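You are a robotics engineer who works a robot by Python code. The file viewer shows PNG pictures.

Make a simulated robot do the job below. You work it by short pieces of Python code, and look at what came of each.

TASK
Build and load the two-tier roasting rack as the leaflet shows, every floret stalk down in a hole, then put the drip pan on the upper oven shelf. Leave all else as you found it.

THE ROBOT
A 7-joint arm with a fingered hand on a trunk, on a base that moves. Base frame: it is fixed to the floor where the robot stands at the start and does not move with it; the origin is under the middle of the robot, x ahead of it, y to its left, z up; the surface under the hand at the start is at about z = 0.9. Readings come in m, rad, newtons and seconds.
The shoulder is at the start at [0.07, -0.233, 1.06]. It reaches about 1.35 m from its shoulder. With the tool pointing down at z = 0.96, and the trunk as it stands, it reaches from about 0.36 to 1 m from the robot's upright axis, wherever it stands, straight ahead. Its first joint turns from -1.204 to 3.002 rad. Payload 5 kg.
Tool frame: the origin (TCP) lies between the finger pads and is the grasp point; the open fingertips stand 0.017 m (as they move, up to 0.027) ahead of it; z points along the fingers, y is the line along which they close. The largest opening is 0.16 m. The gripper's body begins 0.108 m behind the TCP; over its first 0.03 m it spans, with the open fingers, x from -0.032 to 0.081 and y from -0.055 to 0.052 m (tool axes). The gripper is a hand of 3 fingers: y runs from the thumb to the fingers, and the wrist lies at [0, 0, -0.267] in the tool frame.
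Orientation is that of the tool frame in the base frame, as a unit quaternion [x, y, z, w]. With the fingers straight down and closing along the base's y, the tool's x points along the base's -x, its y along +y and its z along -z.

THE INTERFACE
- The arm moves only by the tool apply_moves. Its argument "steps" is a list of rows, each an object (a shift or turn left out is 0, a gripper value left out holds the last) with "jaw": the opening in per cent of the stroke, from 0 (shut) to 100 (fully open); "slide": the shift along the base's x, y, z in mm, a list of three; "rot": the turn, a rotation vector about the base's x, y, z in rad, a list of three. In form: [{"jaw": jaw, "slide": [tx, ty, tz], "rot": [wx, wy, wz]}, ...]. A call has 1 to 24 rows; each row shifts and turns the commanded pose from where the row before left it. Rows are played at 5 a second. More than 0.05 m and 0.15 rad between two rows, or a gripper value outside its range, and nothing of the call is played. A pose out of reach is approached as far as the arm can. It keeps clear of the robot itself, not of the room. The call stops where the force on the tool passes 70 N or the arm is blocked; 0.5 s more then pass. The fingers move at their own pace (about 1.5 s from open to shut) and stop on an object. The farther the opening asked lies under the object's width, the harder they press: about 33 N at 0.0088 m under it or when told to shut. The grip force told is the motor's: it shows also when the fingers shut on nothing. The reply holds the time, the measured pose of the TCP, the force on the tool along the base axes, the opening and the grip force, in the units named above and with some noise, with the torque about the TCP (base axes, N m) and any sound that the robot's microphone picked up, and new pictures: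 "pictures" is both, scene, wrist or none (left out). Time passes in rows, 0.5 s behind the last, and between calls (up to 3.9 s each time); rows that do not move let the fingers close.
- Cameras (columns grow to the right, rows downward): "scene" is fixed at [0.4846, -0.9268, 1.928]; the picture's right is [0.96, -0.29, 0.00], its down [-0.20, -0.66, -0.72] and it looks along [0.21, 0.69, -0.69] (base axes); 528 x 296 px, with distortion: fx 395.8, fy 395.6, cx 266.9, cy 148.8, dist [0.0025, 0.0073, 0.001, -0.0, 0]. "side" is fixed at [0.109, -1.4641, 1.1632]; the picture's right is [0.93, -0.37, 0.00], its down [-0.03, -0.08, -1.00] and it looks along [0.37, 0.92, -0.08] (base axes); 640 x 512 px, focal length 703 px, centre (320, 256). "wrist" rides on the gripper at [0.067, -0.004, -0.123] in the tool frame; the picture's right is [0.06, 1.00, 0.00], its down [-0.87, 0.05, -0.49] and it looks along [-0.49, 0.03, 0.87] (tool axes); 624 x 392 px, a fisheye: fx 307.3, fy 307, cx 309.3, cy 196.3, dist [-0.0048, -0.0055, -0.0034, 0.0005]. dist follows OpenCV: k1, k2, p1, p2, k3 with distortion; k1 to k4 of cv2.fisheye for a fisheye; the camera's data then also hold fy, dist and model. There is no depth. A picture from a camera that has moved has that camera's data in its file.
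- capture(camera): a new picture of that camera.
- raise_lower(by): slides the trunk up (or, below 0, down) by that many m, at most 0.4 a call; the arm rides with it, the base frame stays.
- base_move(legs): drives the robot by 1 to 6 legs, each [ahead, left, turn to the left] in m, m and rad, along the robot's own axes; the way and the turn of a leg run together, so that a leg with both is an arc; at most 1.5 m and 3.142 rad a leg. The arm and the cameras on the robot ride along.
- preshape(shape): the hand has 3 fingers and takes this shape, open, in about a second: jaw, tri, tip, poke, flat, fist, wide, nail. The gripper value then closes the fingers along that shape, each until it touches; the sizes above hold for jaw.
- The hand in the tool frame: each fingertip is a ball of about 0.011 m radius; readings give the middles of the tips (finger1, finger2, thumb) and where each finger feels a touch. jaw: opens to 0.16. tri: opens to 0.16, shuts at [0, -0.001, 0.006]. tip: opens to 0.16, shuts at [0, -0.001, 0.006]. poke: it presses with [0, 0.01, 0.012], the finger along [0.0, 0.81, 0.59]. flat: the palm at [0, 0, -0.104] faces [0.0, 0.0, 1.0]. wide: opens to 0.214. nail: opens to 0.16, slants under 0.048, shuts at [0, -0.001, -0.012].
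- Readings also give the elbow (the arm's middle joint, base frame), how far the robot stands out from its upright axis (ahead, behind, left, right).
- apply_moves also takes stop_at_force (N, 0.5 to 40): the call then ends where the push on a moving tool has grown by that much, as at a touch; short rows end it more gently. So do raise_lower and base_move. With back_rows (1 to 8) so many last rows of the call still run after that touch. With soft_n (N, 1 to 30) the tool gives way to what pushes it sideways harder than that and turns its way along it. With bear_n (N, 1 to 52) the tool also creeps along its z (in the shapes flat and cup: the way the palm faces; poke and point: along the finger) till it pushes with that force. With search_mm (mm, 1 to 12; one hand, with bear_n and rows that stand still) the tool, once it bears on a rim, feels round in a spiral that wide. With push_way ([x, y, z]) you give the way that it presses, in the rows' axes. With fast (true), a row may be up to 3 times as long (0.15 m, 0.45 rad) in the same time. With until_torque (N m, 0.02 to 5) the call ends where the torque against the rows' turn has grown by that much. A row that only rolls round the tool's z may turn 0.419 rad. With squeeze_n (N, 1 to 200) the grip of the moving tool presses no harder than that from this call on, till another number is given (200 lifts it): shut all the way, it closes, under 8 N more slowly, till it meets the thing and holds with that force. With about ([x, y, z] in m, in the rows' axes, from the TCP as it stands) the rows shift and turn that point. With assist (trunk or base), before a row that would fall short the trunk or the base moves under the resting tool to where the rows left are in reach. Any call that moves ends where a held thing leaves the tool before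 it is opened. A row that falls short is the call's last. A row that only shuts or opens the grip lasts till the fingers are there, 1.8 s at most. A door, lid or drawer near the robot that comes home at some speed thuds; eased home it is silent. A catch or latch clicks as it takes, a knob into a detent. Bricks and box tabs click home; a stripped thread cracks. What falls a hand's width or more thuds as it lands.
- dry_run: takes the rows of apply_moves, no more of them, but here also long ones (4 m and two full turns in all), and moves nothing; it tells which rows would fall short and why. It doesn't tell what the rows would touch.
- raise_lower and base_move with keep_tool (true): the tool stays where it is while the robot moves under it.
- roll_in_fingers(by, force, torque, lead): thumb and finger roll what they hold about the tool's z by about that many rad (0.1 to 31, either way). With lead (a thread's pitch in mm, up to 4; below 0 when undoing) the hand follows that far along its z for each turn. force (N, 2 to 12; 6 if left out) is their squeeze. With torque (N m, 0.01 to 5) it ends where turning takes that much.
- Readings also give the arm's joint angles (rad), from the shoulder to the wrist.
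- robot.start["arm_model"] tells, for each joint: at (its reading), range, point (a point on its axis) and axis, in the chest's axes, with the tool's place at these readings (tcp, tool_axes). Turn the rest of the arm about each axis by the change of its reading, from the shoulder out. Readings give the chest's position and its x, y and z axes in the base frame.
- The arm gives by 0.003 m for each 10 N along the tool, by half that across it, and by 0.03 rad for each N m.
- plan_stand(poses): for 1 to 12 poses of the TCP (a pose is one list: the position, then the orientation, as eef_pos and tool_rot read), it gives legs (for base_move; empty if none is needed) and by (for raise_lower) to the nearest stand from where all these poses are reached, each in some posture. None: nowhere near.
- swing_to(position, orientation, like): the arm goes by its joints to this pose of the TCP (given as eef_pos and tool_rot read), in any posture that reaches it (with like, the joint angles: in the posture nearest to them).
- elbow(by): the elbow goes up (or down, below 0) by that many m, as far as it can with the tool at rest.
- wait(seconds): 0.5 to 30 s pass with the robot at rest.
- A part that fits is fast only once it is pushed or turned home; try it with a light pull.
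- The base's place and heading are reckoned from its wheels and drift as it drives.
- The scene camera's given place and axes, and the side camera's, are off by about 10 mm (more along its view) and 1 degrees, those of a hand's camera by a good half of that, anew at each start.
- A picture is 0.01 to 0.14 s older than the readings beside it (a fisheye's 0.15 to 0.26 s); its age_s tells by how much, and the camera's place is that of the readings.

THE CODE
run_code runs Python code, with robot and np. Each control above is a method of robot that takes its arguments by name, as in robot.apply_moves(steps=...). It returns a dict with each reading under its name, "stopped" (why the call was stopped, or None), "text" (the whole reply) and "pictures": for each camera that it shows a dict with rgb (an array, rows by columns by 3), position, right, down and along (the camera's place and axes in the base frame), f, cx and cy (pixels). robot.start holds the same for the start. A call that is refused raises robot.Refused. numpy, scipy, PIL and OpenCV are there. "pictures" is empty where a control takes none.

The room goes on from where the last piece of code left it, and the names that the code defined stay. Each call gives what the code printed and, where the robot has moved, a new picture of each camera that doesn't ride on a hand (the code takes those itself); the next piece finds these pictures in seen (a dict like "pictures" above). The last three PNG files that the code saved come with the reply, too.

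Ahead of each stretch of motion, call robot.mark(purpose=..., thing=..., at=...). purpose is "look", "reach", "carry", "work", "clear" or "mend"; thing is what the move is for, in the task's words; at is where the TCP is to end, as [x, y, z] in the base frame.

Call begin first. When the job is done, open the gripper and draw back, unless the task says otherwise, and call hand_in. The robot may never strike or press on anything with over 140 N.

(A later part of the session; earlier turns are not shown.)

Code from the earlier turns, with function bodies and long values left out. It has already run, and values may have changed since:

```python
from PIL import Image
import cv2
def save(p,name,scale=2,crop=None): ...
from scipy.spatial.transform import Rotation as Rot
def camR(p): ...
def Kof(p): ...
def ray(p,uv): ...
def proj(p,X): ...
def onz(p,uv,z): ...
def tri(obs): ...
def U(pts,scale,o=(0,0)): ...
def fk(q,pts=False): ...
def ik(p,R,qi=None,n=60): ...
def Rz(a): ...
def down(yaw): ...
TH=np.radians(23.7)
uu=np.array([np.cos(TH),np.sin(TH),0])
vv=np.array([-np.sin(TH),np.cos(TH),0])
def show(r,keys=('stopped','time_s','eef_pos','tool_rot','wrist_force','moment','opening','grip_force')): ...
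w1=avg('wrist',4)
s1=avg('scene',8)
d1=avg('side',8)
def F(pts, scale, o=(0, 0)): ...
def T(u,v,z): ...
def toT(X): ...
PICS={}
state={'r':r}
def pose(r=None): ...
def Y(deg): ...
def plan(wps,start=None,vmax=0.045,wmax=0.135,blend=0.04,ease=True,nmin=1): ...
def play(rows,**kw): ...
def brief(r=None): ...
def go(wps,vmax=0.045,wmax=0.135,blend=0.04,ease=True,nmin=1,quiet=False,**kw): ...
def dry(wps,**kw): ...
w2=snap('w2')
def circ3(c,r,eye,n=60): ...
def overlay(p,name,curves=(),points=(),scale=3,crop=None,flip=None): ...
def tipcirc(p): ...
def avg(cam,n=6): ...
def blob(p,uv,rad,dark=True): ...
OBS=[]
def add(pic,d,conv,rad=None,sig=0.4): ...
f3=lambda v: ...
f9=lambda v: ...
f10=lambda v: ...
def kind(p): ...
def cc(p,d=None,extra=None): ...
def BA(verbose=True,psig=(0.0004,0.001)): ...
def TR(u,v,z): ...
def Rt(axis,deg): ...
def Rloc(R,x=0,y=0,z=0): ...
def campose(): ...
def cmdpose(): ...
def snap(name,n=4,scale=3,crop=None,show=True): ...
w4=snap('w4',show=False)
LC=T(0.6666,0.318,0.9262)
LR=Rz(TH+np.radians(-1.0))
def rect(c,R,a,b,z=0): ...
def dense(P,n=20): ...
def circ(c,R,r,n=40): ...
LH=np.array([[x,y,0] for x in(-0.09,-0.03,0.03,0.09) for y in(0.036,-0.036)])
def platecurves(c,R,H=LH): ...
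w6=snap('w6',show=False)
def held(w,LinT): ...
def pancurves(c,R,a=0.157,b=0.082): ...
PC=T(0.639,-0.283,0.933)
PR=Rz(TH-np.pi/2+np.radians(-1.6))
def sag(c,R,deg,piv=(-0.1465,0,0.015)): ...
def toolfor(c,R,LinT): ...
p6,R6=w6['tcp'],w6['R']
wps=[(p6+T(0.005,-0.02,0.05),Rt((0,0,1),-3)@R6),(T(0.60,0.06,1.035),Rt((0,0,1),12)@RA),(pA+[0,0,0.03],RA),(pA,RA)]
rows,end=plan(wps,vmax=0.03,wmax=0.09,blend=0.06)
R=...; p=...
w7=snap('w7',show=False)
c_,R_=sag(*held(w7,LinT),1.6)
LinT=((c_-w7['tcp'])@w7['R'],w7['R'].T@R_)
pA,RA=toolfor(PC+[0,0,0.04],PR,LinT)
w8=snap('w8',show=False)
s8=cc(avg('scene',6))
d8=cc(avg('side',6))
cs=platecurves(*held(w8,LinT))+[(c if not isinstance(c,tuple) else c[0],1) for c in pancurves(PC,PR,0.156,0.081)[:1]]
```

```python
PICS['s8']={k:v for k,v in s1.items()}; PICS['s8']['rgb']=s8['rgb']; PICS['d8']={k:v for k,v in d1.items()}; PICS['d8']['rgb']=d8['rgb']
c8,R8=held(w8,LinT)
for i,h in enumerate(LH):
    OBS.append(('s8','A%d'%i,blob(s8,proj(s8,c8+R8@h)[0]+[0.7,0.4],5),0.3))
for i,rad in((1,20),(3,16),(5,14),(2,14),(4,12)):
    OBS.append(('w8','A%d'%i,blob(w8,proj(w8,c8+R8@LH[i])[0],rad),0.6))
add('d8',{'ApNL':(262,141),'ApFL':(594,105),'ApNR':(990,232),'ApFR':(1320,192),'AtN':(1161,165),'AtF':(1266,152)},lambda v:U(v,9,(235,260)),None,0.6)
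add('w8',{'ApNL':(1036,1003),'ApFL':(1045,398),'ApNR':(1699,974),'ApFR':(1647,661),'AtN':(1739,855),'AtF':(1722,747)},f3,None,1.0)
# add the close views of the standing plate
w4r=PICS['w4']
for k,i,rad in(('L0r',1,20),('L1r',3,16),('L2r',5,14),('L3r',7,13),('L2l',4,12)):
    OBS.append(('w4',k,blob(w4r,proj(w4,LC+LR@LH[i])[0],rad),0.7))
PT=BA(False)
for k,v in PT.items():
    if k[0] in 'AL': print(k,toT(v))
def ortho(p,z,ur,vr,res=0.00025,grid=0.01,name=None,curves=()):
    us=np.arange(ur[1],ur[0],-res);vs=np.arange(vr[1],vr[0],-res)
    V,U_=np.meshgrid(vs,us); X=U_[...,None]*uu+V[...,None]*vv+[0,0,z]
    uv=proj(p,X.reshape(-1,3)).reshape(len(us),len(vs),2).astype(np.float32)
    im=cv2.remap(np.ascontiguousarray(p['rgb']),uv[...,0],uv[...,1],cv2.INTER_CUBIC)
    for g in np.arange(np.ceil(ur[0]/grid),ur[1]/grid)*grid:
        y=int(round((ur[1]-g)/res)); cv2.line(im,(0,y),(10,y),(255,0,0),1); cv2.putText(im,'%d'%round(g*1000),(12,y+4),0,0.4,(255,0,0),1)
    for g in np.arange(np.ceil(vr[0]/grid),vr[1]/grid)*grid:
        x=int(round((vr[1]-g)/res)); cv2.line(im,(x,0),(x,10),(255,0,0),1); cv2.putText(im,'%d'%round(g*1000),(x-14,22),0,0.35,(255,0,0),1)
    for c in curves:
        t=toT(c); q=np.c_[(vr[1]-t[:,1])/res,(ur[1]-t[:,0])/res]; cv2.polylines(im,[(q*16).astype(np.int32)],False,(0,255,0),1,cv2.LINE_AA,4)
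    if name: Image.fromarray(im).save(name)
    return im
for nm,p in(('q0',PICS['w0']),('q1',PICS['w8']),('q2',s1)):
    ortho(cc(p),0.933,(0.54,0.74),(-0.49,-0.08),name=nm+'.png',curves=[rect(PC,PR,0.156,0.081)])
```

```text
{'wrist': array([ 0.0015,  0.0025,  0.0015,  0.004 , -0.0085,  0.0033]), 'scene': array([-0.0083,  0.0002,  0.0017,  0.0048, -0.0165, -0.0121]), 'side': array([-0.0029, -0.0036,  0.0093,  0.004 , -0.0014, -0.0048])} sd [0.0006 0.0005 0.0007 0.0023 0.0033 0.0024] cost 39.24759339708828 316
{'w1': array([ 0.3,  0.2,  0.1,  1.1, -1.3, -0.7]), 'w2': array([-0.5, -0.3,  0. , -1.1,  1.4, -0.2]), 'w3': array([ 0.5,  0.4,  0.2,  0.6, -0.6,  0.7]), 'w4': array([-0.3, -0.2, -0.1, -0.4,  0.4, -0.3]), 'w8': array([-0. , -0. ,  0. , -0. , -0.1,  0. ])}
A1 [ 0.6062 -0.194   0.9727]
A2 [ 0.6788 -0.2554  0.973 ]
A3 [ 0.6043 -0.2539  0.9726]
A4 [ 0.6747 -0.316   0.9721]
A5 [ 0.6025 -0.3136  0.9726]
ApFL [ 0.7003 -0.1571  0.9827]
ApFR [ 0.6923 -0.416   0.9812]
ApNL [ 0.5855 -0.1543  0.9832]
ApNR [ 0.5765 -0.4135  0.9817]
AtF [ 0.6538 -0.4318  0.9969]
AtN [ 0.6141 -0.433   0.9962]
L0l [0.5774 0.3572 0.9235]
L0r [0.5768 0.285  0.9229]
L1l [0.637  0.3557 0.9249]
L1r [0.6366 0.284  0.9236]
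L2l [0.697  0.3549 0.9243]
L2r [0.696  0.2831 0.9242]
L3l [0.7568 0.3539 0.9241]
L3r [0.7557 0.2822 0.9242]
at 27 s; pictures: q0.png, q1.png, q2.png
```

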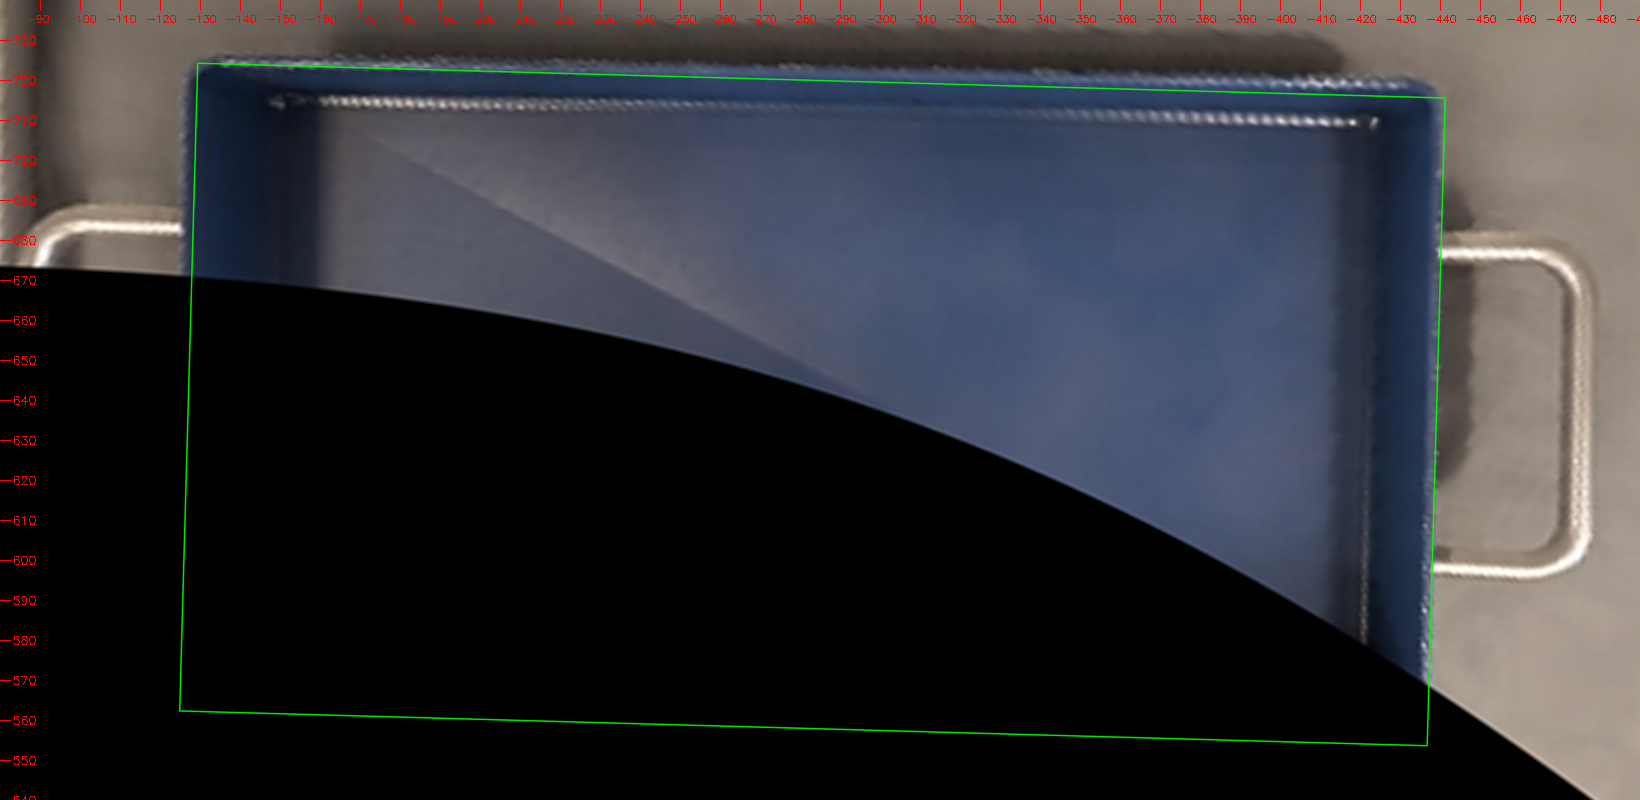

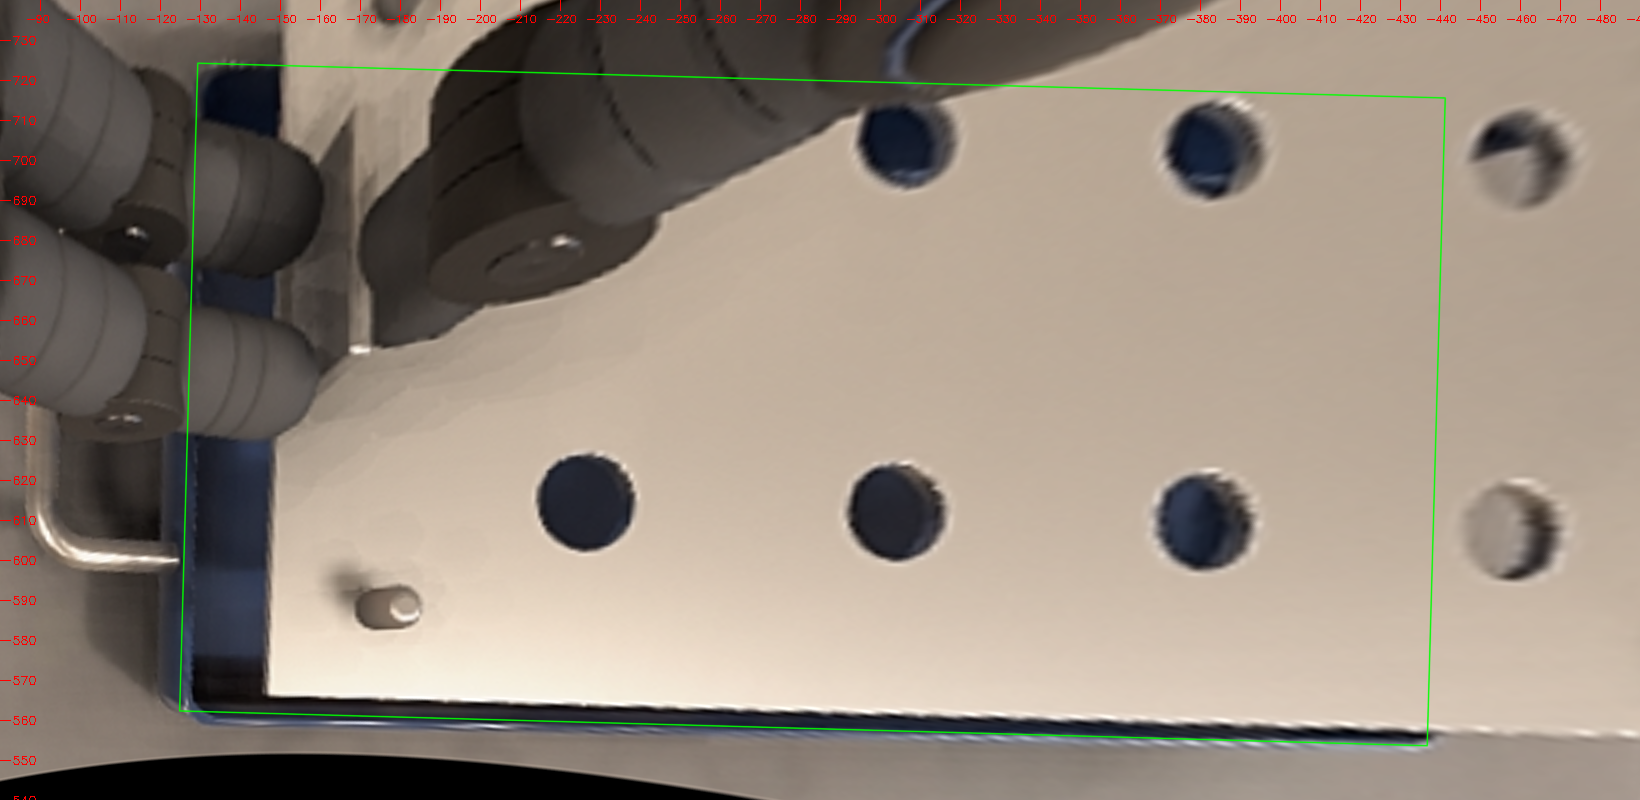

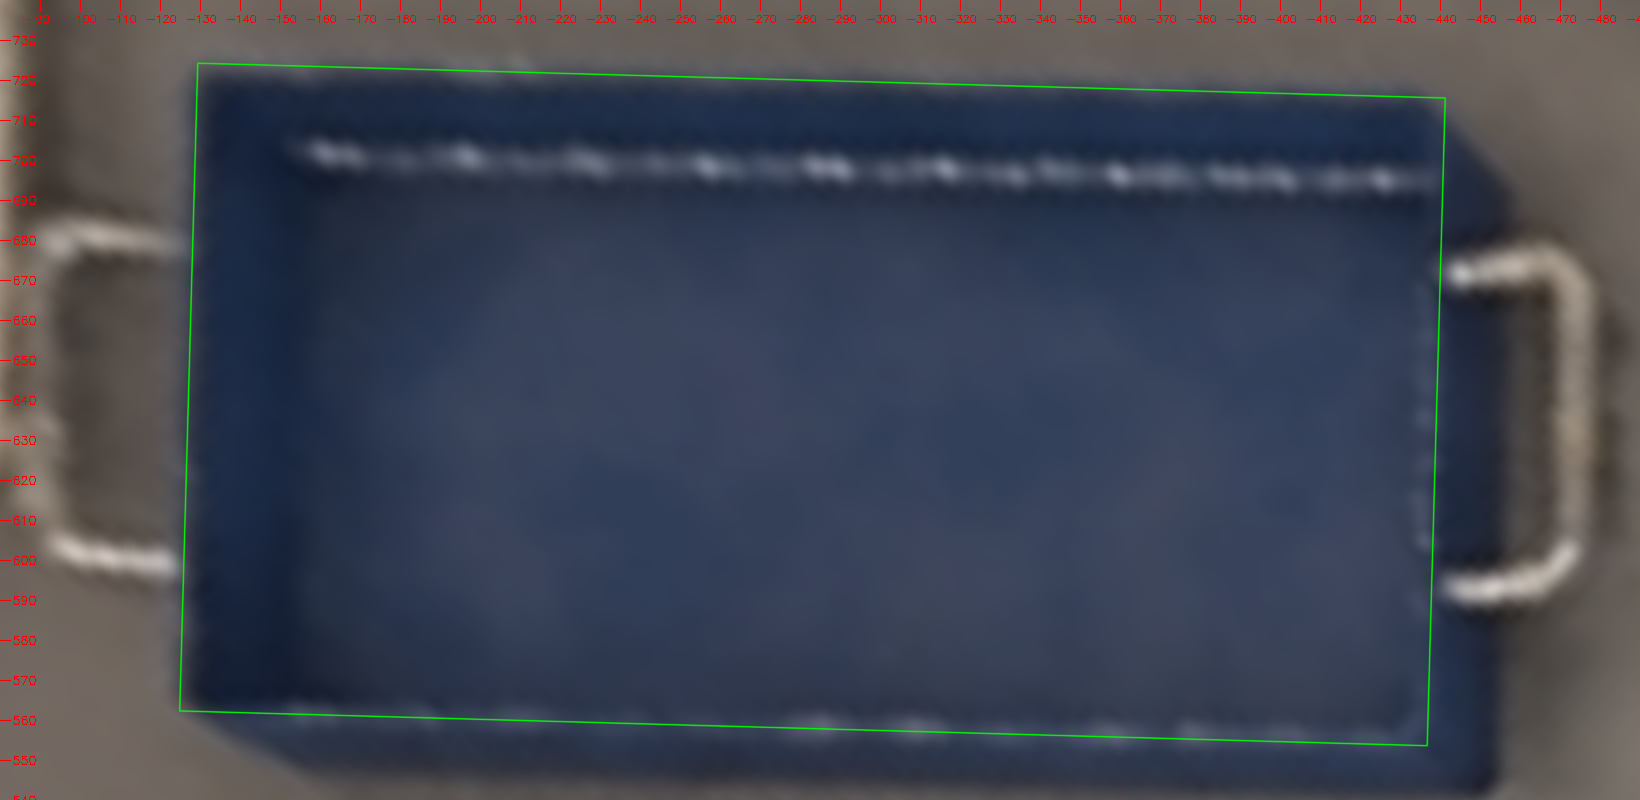

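```python
p8,R8t=cmdpose()
Rn=Rt((0,0,1),0.4)@Rloc(R8t,x=-1.6)
print('far end dz',toT((Rn@LinT[1])[:,0]-(R8t@LinT[1])[:,0])*0.3)
r=go([(p8+T(-0.001,0.0025,-0.022),Rn)],vmax=0.012)
w9=snap('w9',show=False); s9=cc(avg('scene',4))
ortho(w9,0.933,(0.54,0.74),(-0.49,-0.08),name='q1.png'); save(s9,'o1.png',10,(190,110,310,220)); save(avg('side',4),'o3.png',9,(235,260,410,335))
```

```text
far end dz [ 0.0021  0.0001 -0.0084]
t 28.3 uvz [ 0.6394 -0.135   0.9685] F [0.8, 0.7, -3.3] M [0.53, 0.23, -0.02] open 0.0014 grip 32.7 q [1.979, 0.592, -2.417, 2.107, -1.278, -0.065, 1.405] 
    ['touch: [[0.0144, 0.0079, 0.0157], [-0.0163, 0.0077, 0.0156], [0.0006, -0.0045, 0.0019]]', "joints allow a turn about the tool's z of: [1.571, -4.363]"]
    err mm [-1.1 -1.1 -2.6] deg [-0.51 -0.19 -0.07] rows 4
at 28 s; pictures: scene, side, q1.png, o1.png, o3.png
```

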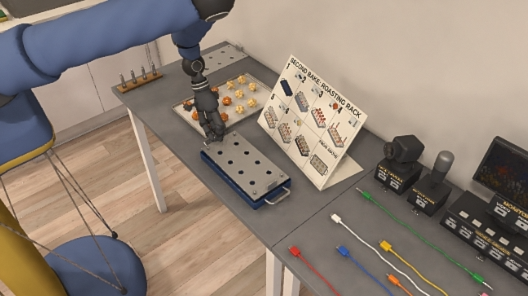

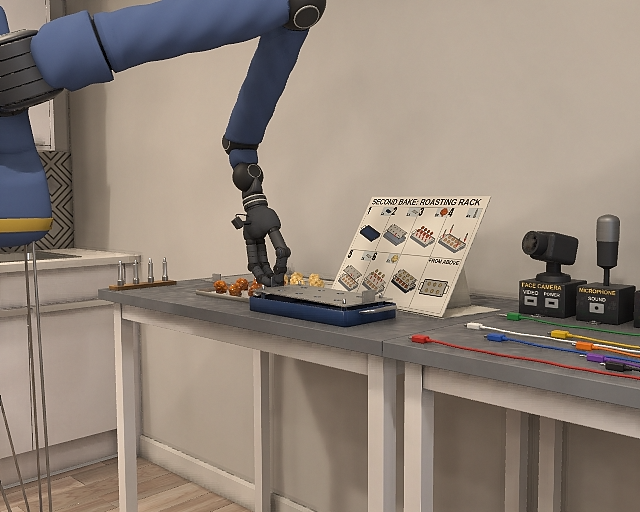

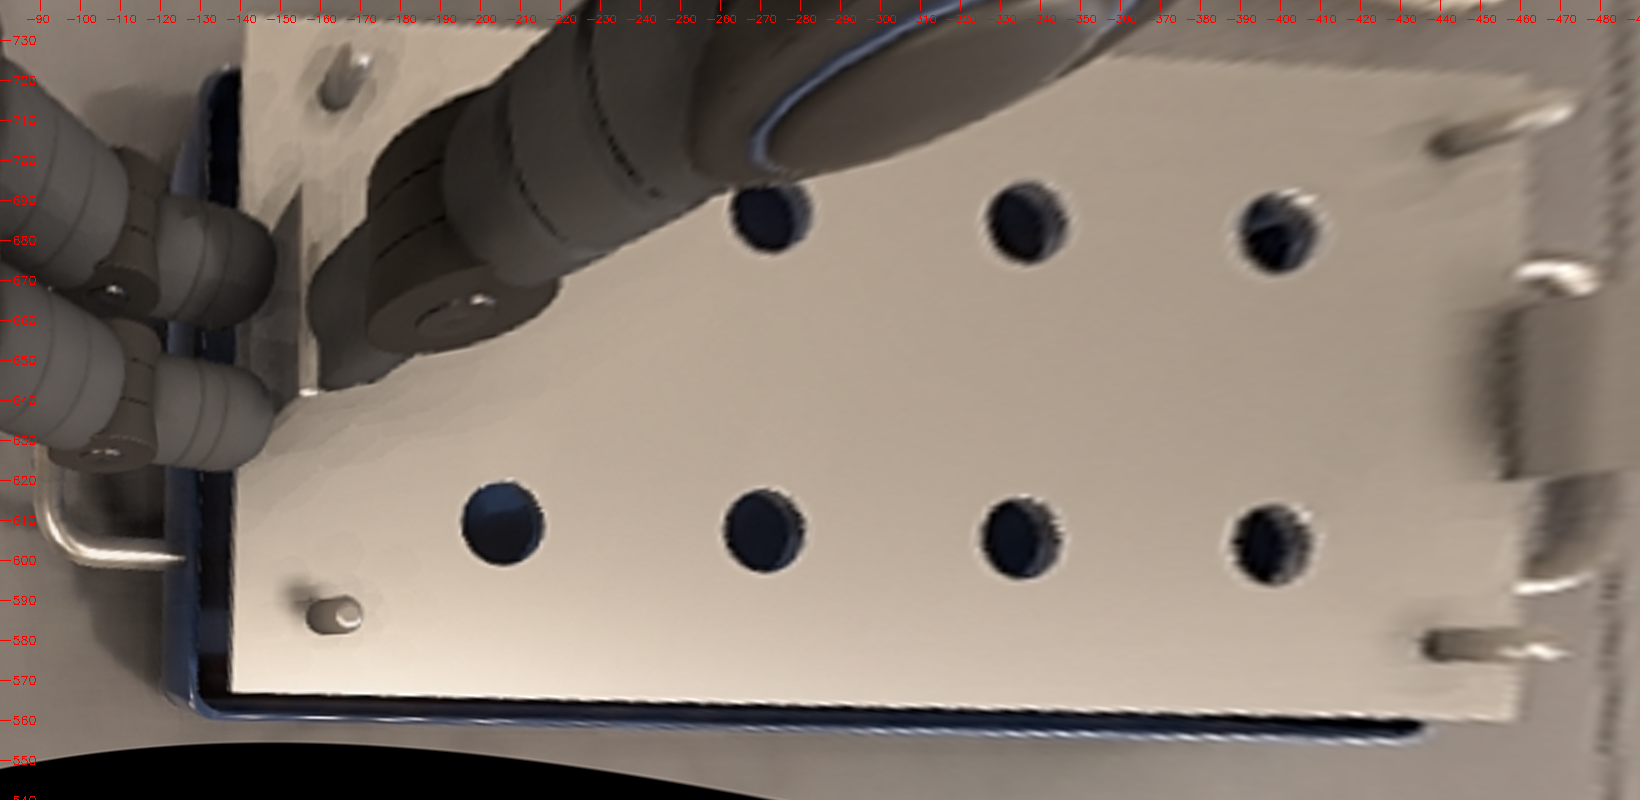

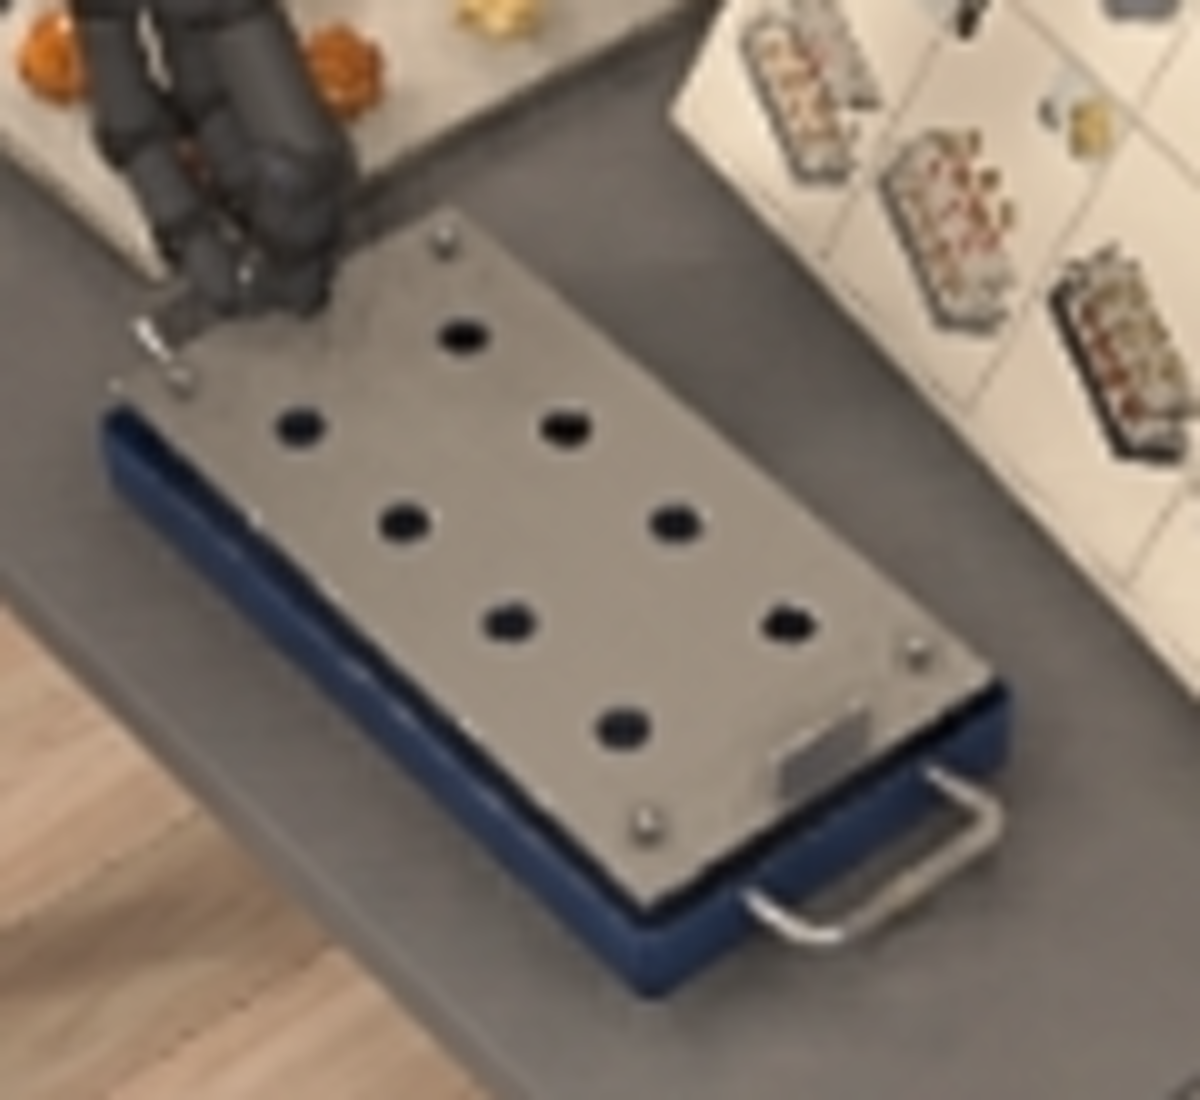

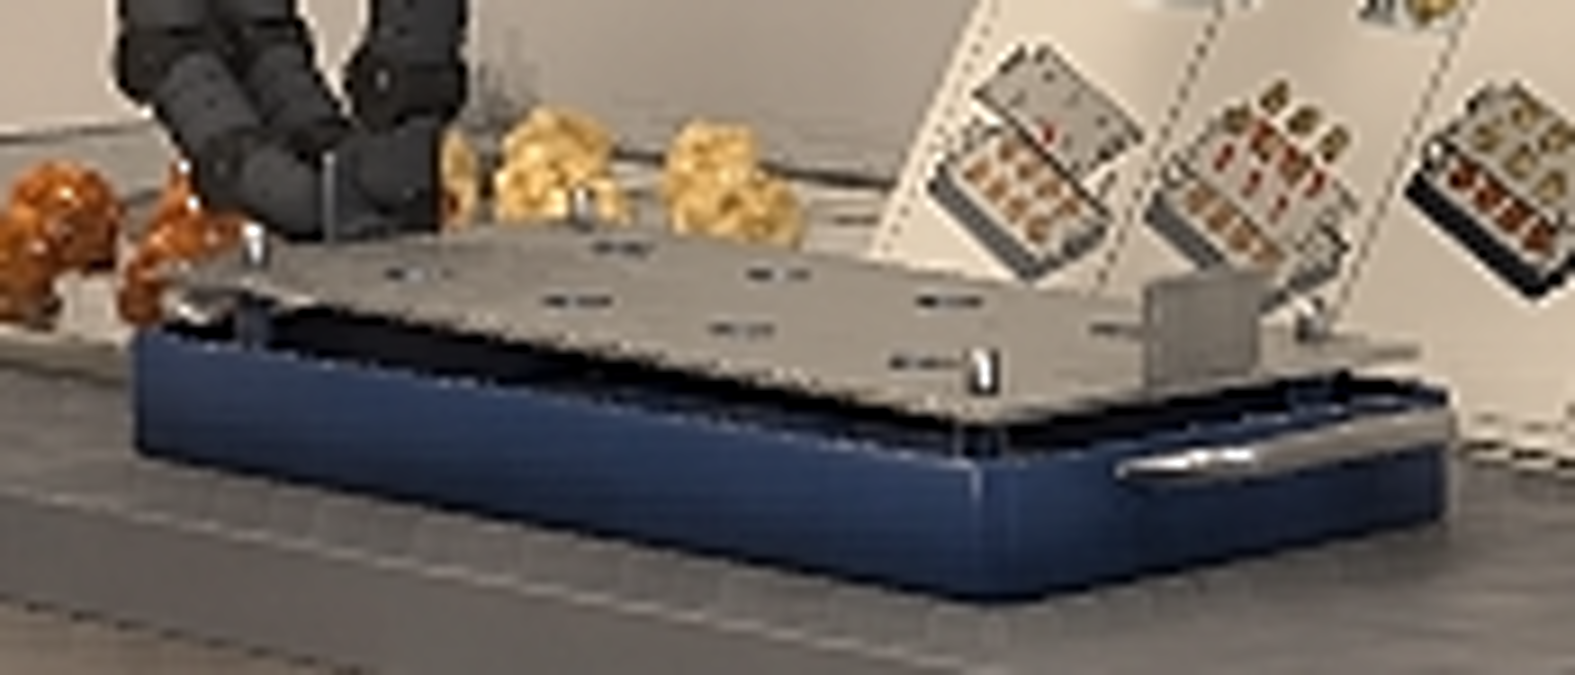

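```python
p9,R9=cmdpose()
r=go([(p9+T(0,0,-0.018),Rloc(R9,x=-0.7))],vmax=0.003,ease=False,stop_at_force=5)
w10=snap('w10',show=False); s9=cc(avg('scene',4))
ortho(w10,0.933,(0.54,0.74),(-0.49,-0.08),name='q1.png'); save(s9,'o1.png',10,(190,110,310,220)); save(avg('side',4),'o3.png',9,(235,260,410,335))
```

```text
t 30.5 uvz [ 0.6398 -0.1328  0.9555] F [0.6, 0.5, -1.6] M [0.44, 0.14, -0.03] open 0.0015 grip 33.1 q [1.953, 0.599, -2.416, 2.094, -1.262, -0.082, 1.398] STOP:stopped in row 7: the force on the tool changed by as much as was asked; the commanded pose now lies on the row's line, as far along as the tool got
    ['touch: [[0.0157, 0.0076, 0.0158], [-0.0149, 0.0077, 0.0162], [0.0002, -0.0036, 0.0016]]', "joints allow a turn about the tool's z of: [1.571, -4.363]", "stopped in row 7: the force on the tool changed by as much as was asked; the commanded pose now lies on the row's line, as far along as the tool got"]
    err mm [0.1 2.2 4.5] deg [ 0.01  0.22 -0.09] rows 7
at 31 s; pictures: scene, side, q1.png, o1.png, o3.png
```

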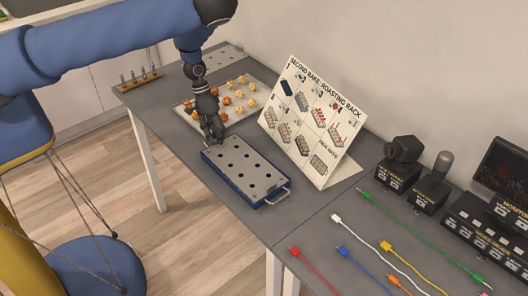

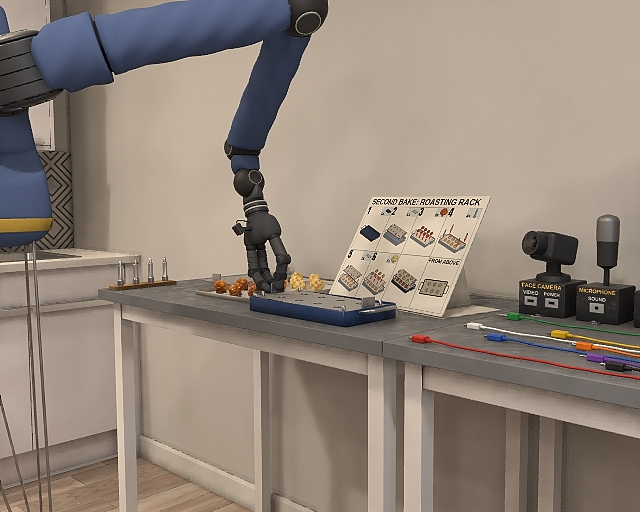

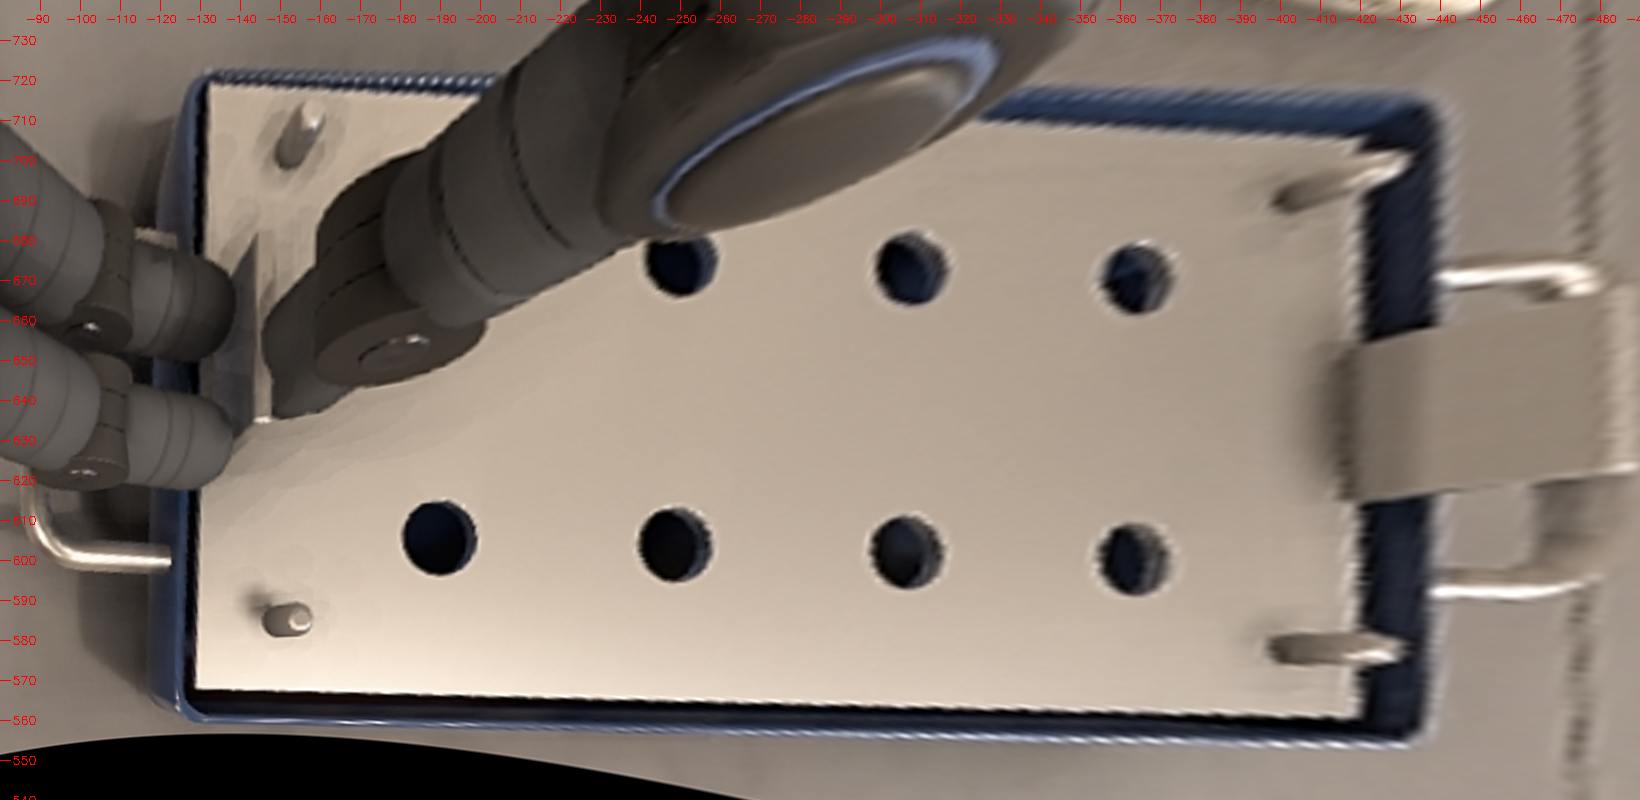

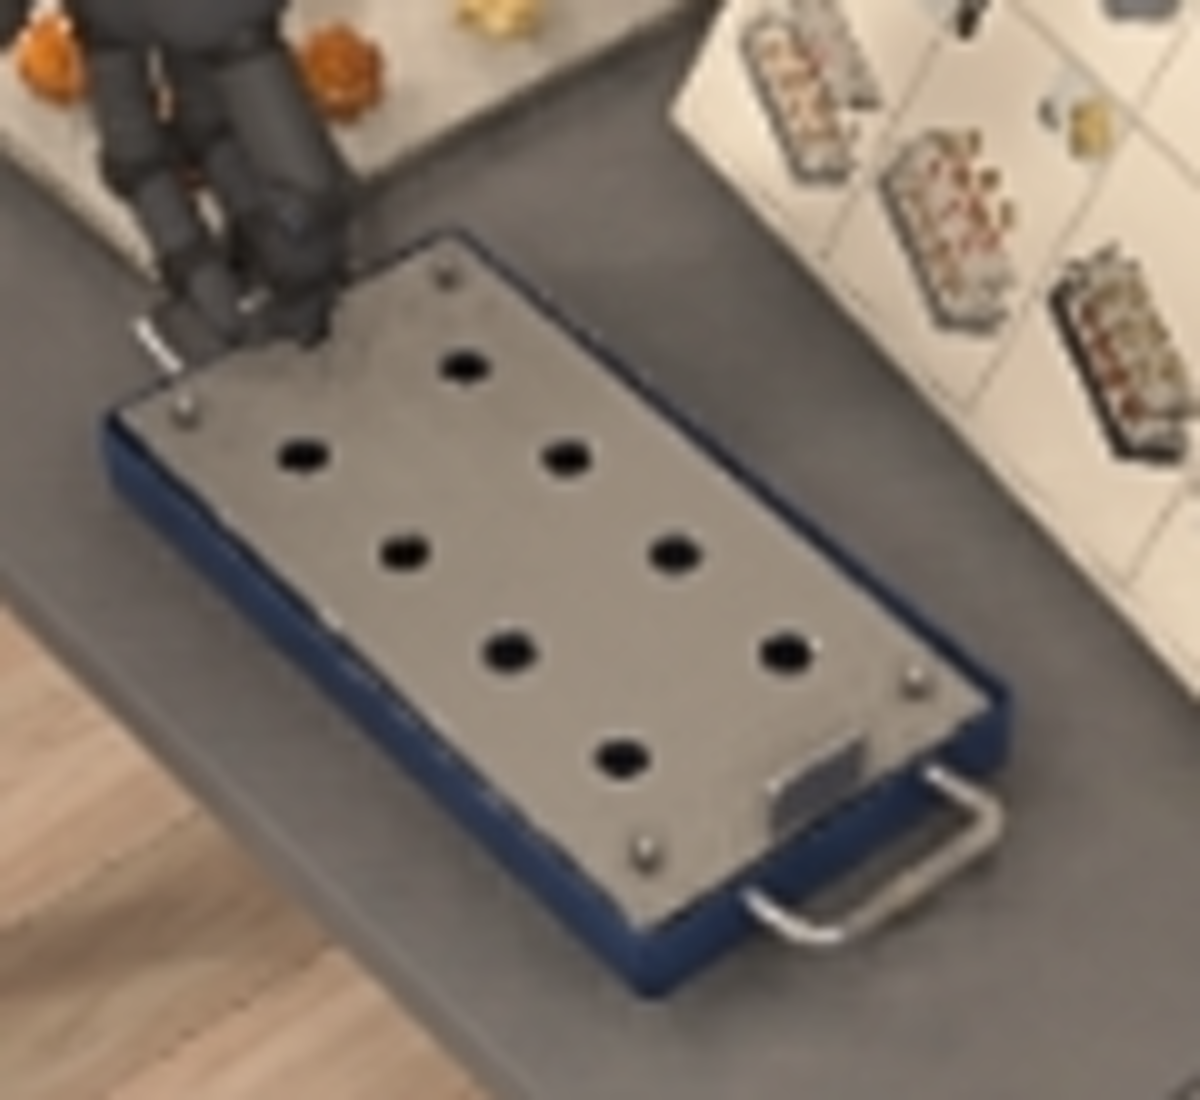

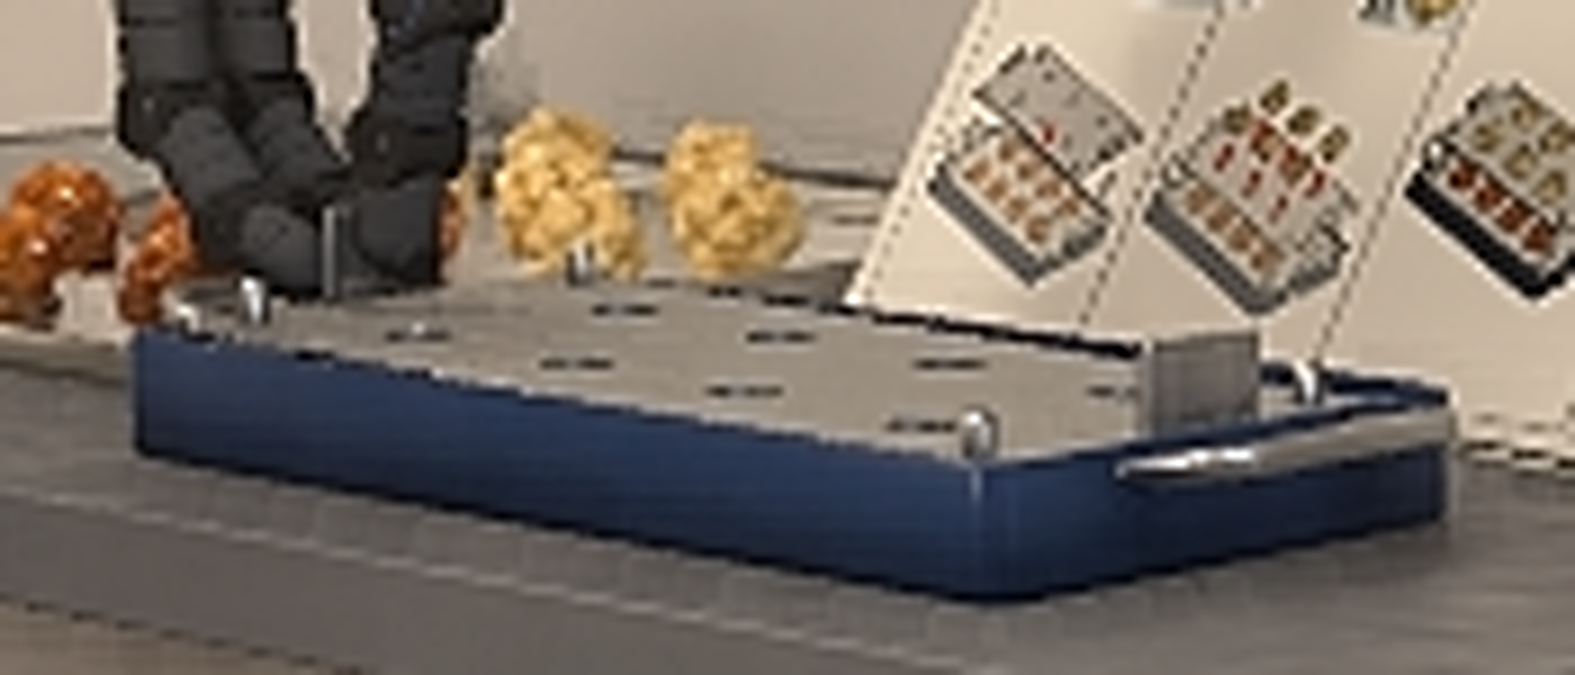

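```python
robot.mark(purpose='clear',thing='lower rack plate',at=list(T(0.64,-0.12,1.01)))
r=play([{'jaw':7,'slide':[0,0,1.5]},{'jaw':10,'slide':[0,0,2]},{'jaw':12,'slide':[0,0,2]}]); state['jaw']=0.019; brief()
p,R=cmdpose()
def ikb(p,R,q=None,dz=0):
    r=state['r']; c=np.array(r['chest position'])+[0,0,dz];A=np.array(r['chest axes']); return ik(A@(p-c),A@R,r['joint angles'] if q is None else q,n=40)
for t in (0,10,20,28):
    print(t,ikb(T(0.74,0.06,1.06),Rloc(Y(0),y=t)),toT(Rloc(Y(0),y=t)[:,2]))
save(avg('scene',4),'o1.png',10,(190,110,310,220))
ortho(cc(w1),0.92,(0.58,1.04),(-0.1,0.22),res=0.0004,grid=0.02,name='q0.png');ortho(cc(w2),0.92,(0.58,1.04),(-0.1,0.22),res=0.0004,grid=0.02,name='q1.png')
```

```text
t 31.6 uvz [ 0.6397 -0.1321  0.9585] F [-0.8, 0.4, 0.7] M [0.06, 0.0, -0.01] open 0.019 grip 0.0 q [1.96, 0.602, -2.412, 2.098, -1.265, -0.075, 1.395] 
    ["joints allow a turn about the tool's z of: [1.571, -4.363]"]
0 (array([ 1.9683,  0.5642, -2.1269,  1.9192, -1.1474,  0.2026,  1.3014]), np.float64(1.7973331754233406e-16), np.float64(0.31866877265823357)) [ 0.  0. -1.]
10 (array([ 1.9739,  0.5012, -2.179 ,  1.7954, -1.1636,  0.4201,  1.2231]), np.float64(2.440002747892328e-16), np.float64(0.30245597641445987)) [-0.1736 -0.     -0.9848]
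20 (array([ 1.9737,  0.4198, -2.2551,  1.664 , -1.1862,  0.6405,  1.1285]), np.float64(1.6010528092067701e-16), np.float64(0.27984760294652666)) [-0.342  -0.     -0.9397]
28 (array([ 1.9692,  0.3385, -2.3398,  1.5538, -1.2097,  0.8252,  1.0344]), np.float64(1.9690797990394694e-16), np.float64(0.2258652346801786)) [-0.4695 -0.     -0.8829]
at 32 s; pictures: scene, side, o1.png, q0.png, q1.png
```

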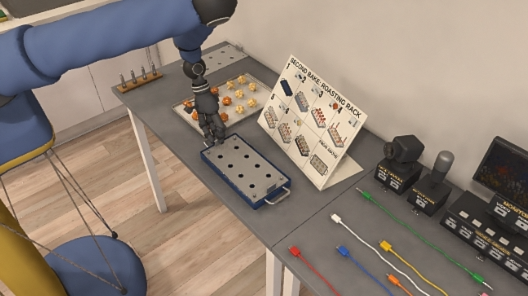

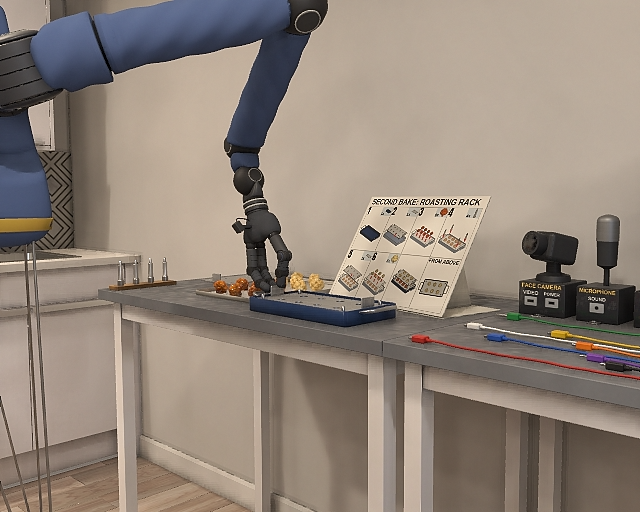

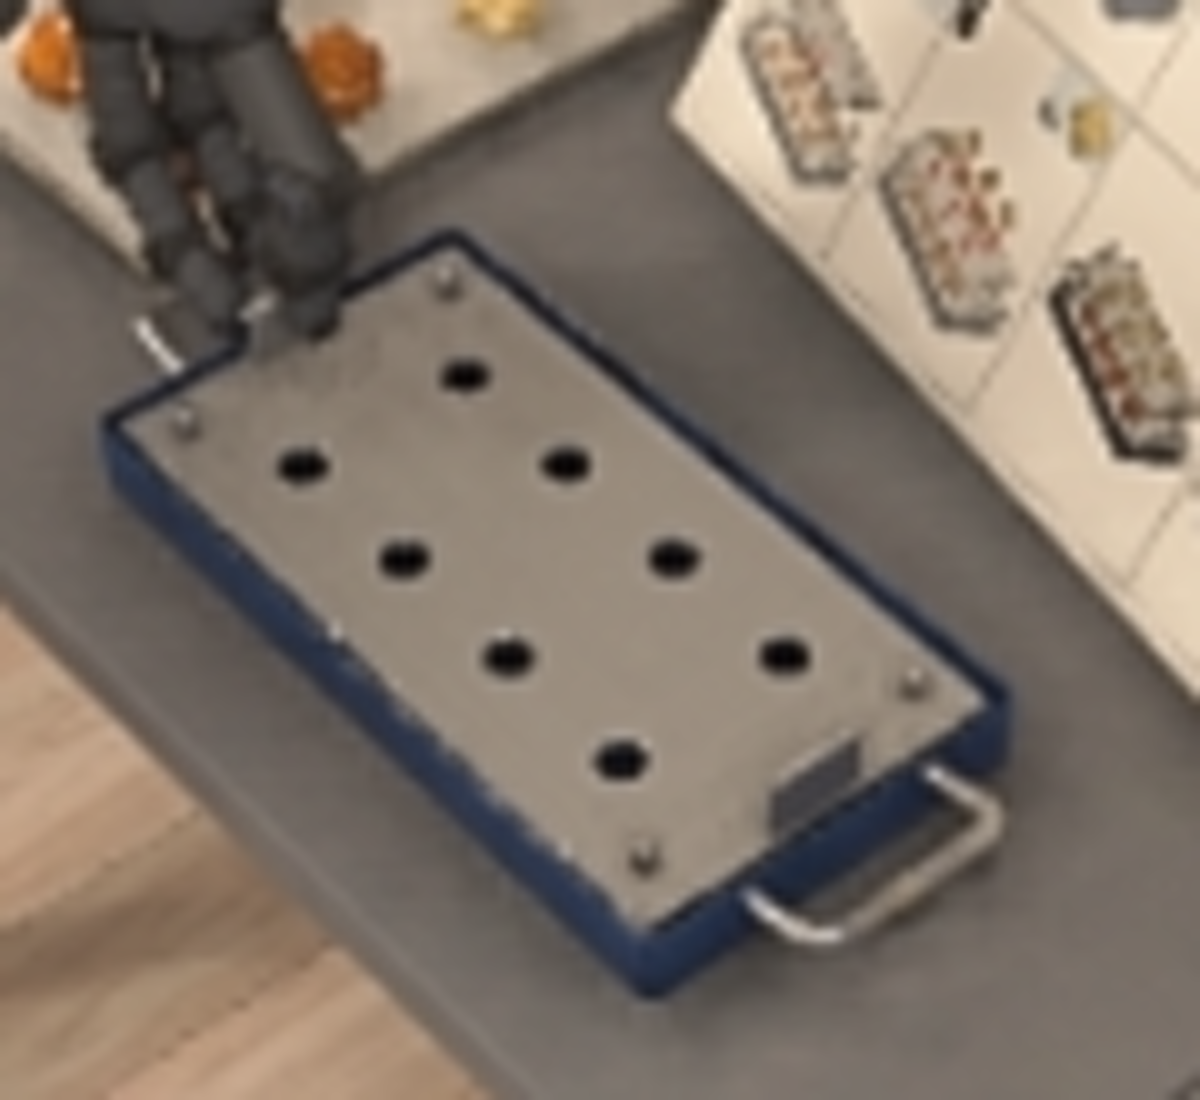

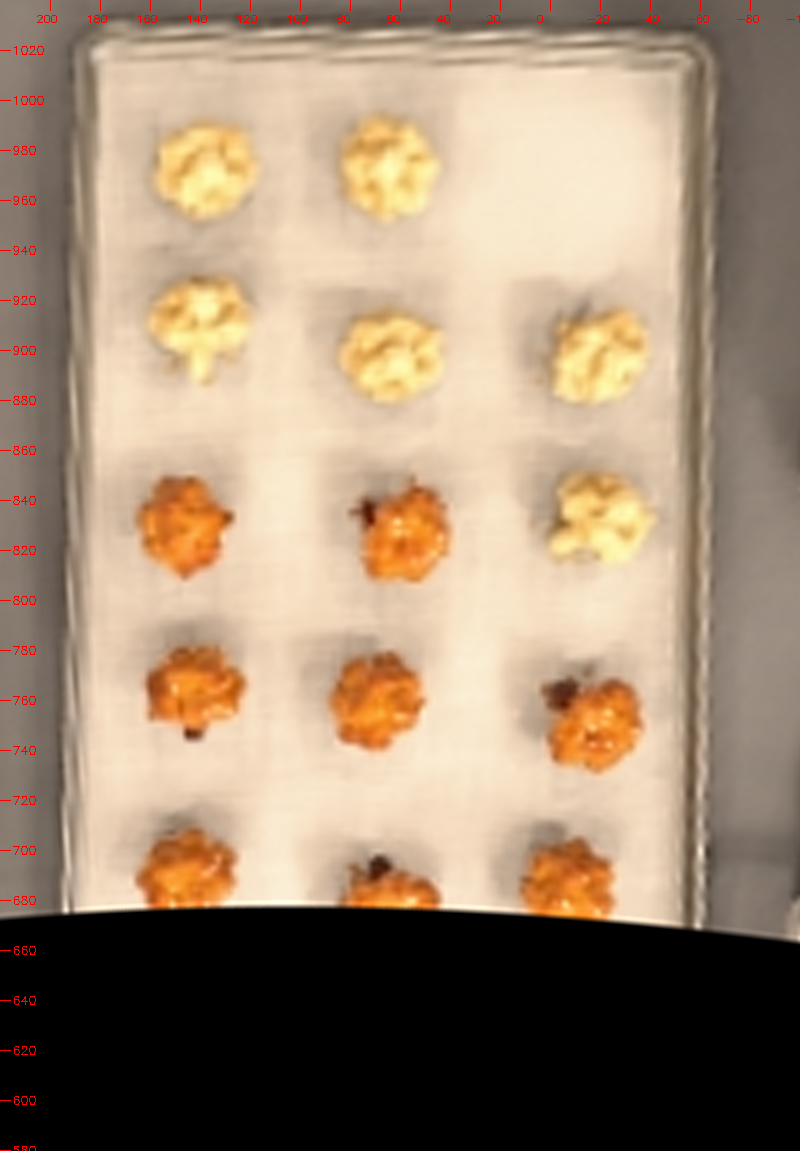

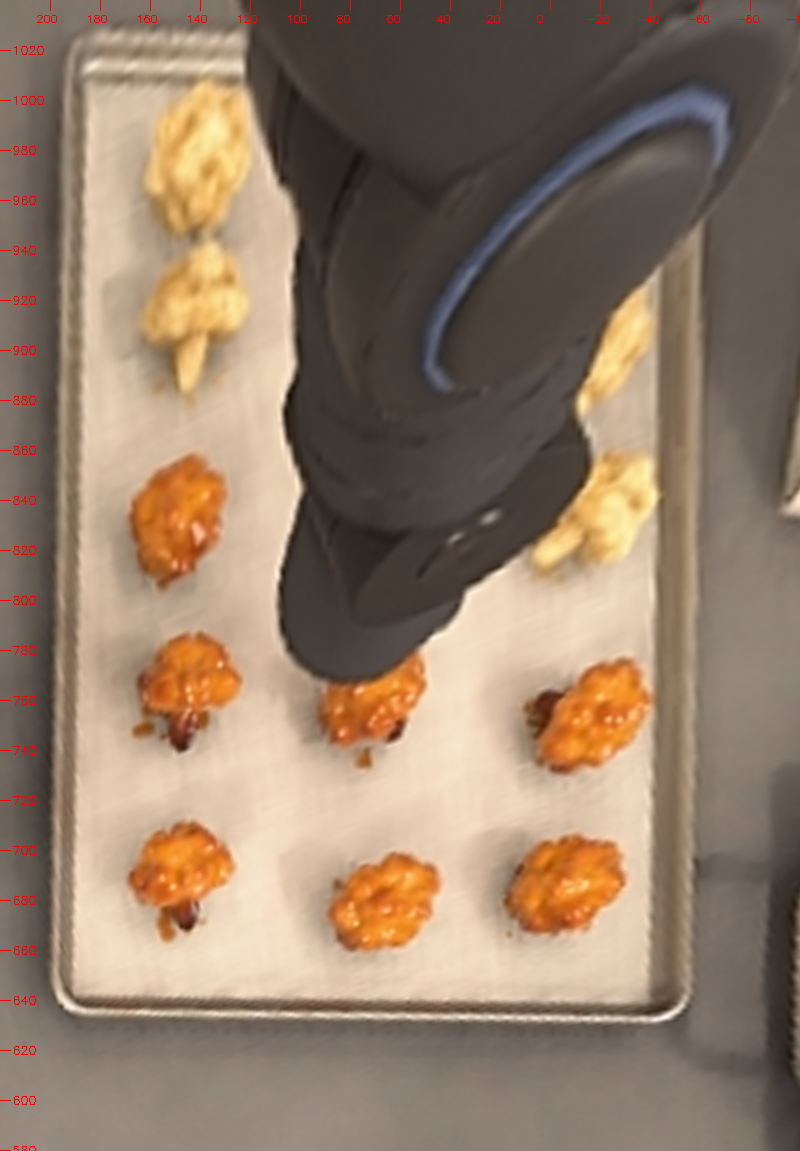

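```python
robot.mark(purpose='reach',thing='first glazed floret',at=list(T(0.69,0.145,0.925)))
r=go([(p+T(0,0.003,0.05),R,0.03),(T(0.76,0.075,1.05),Rloc(Y(-3),y=20),0.13)])
w11=snap('w11',n=6)
ortho(w11,0.92,(0.62,1.02),(-0.08,0.22),res=0.0003,grid=0.02,name='q0.png')
s2=cc(avg('scene',6)); d2=cc(avg('side',6))
```

```text
t 33.8 uvz [0.7606 0.0727 1.0535] F [-0.8, -0.4, 0.1] M [0.02, -0.01, 0.01] open 0.123 grip 0.1 q [1.908, 0.415, -2.182, 1.606, -1.244, 0.609, 1.145] 
    ["joints allow a turn about the tool's z of: [1.92, -4.189]"]
    err mm [ 0.6 -2.3  3.5] deg [-0.21  0.11  0.17] rows 8
at 34 s; pictures: scene, side, w11.png, q0.png
```

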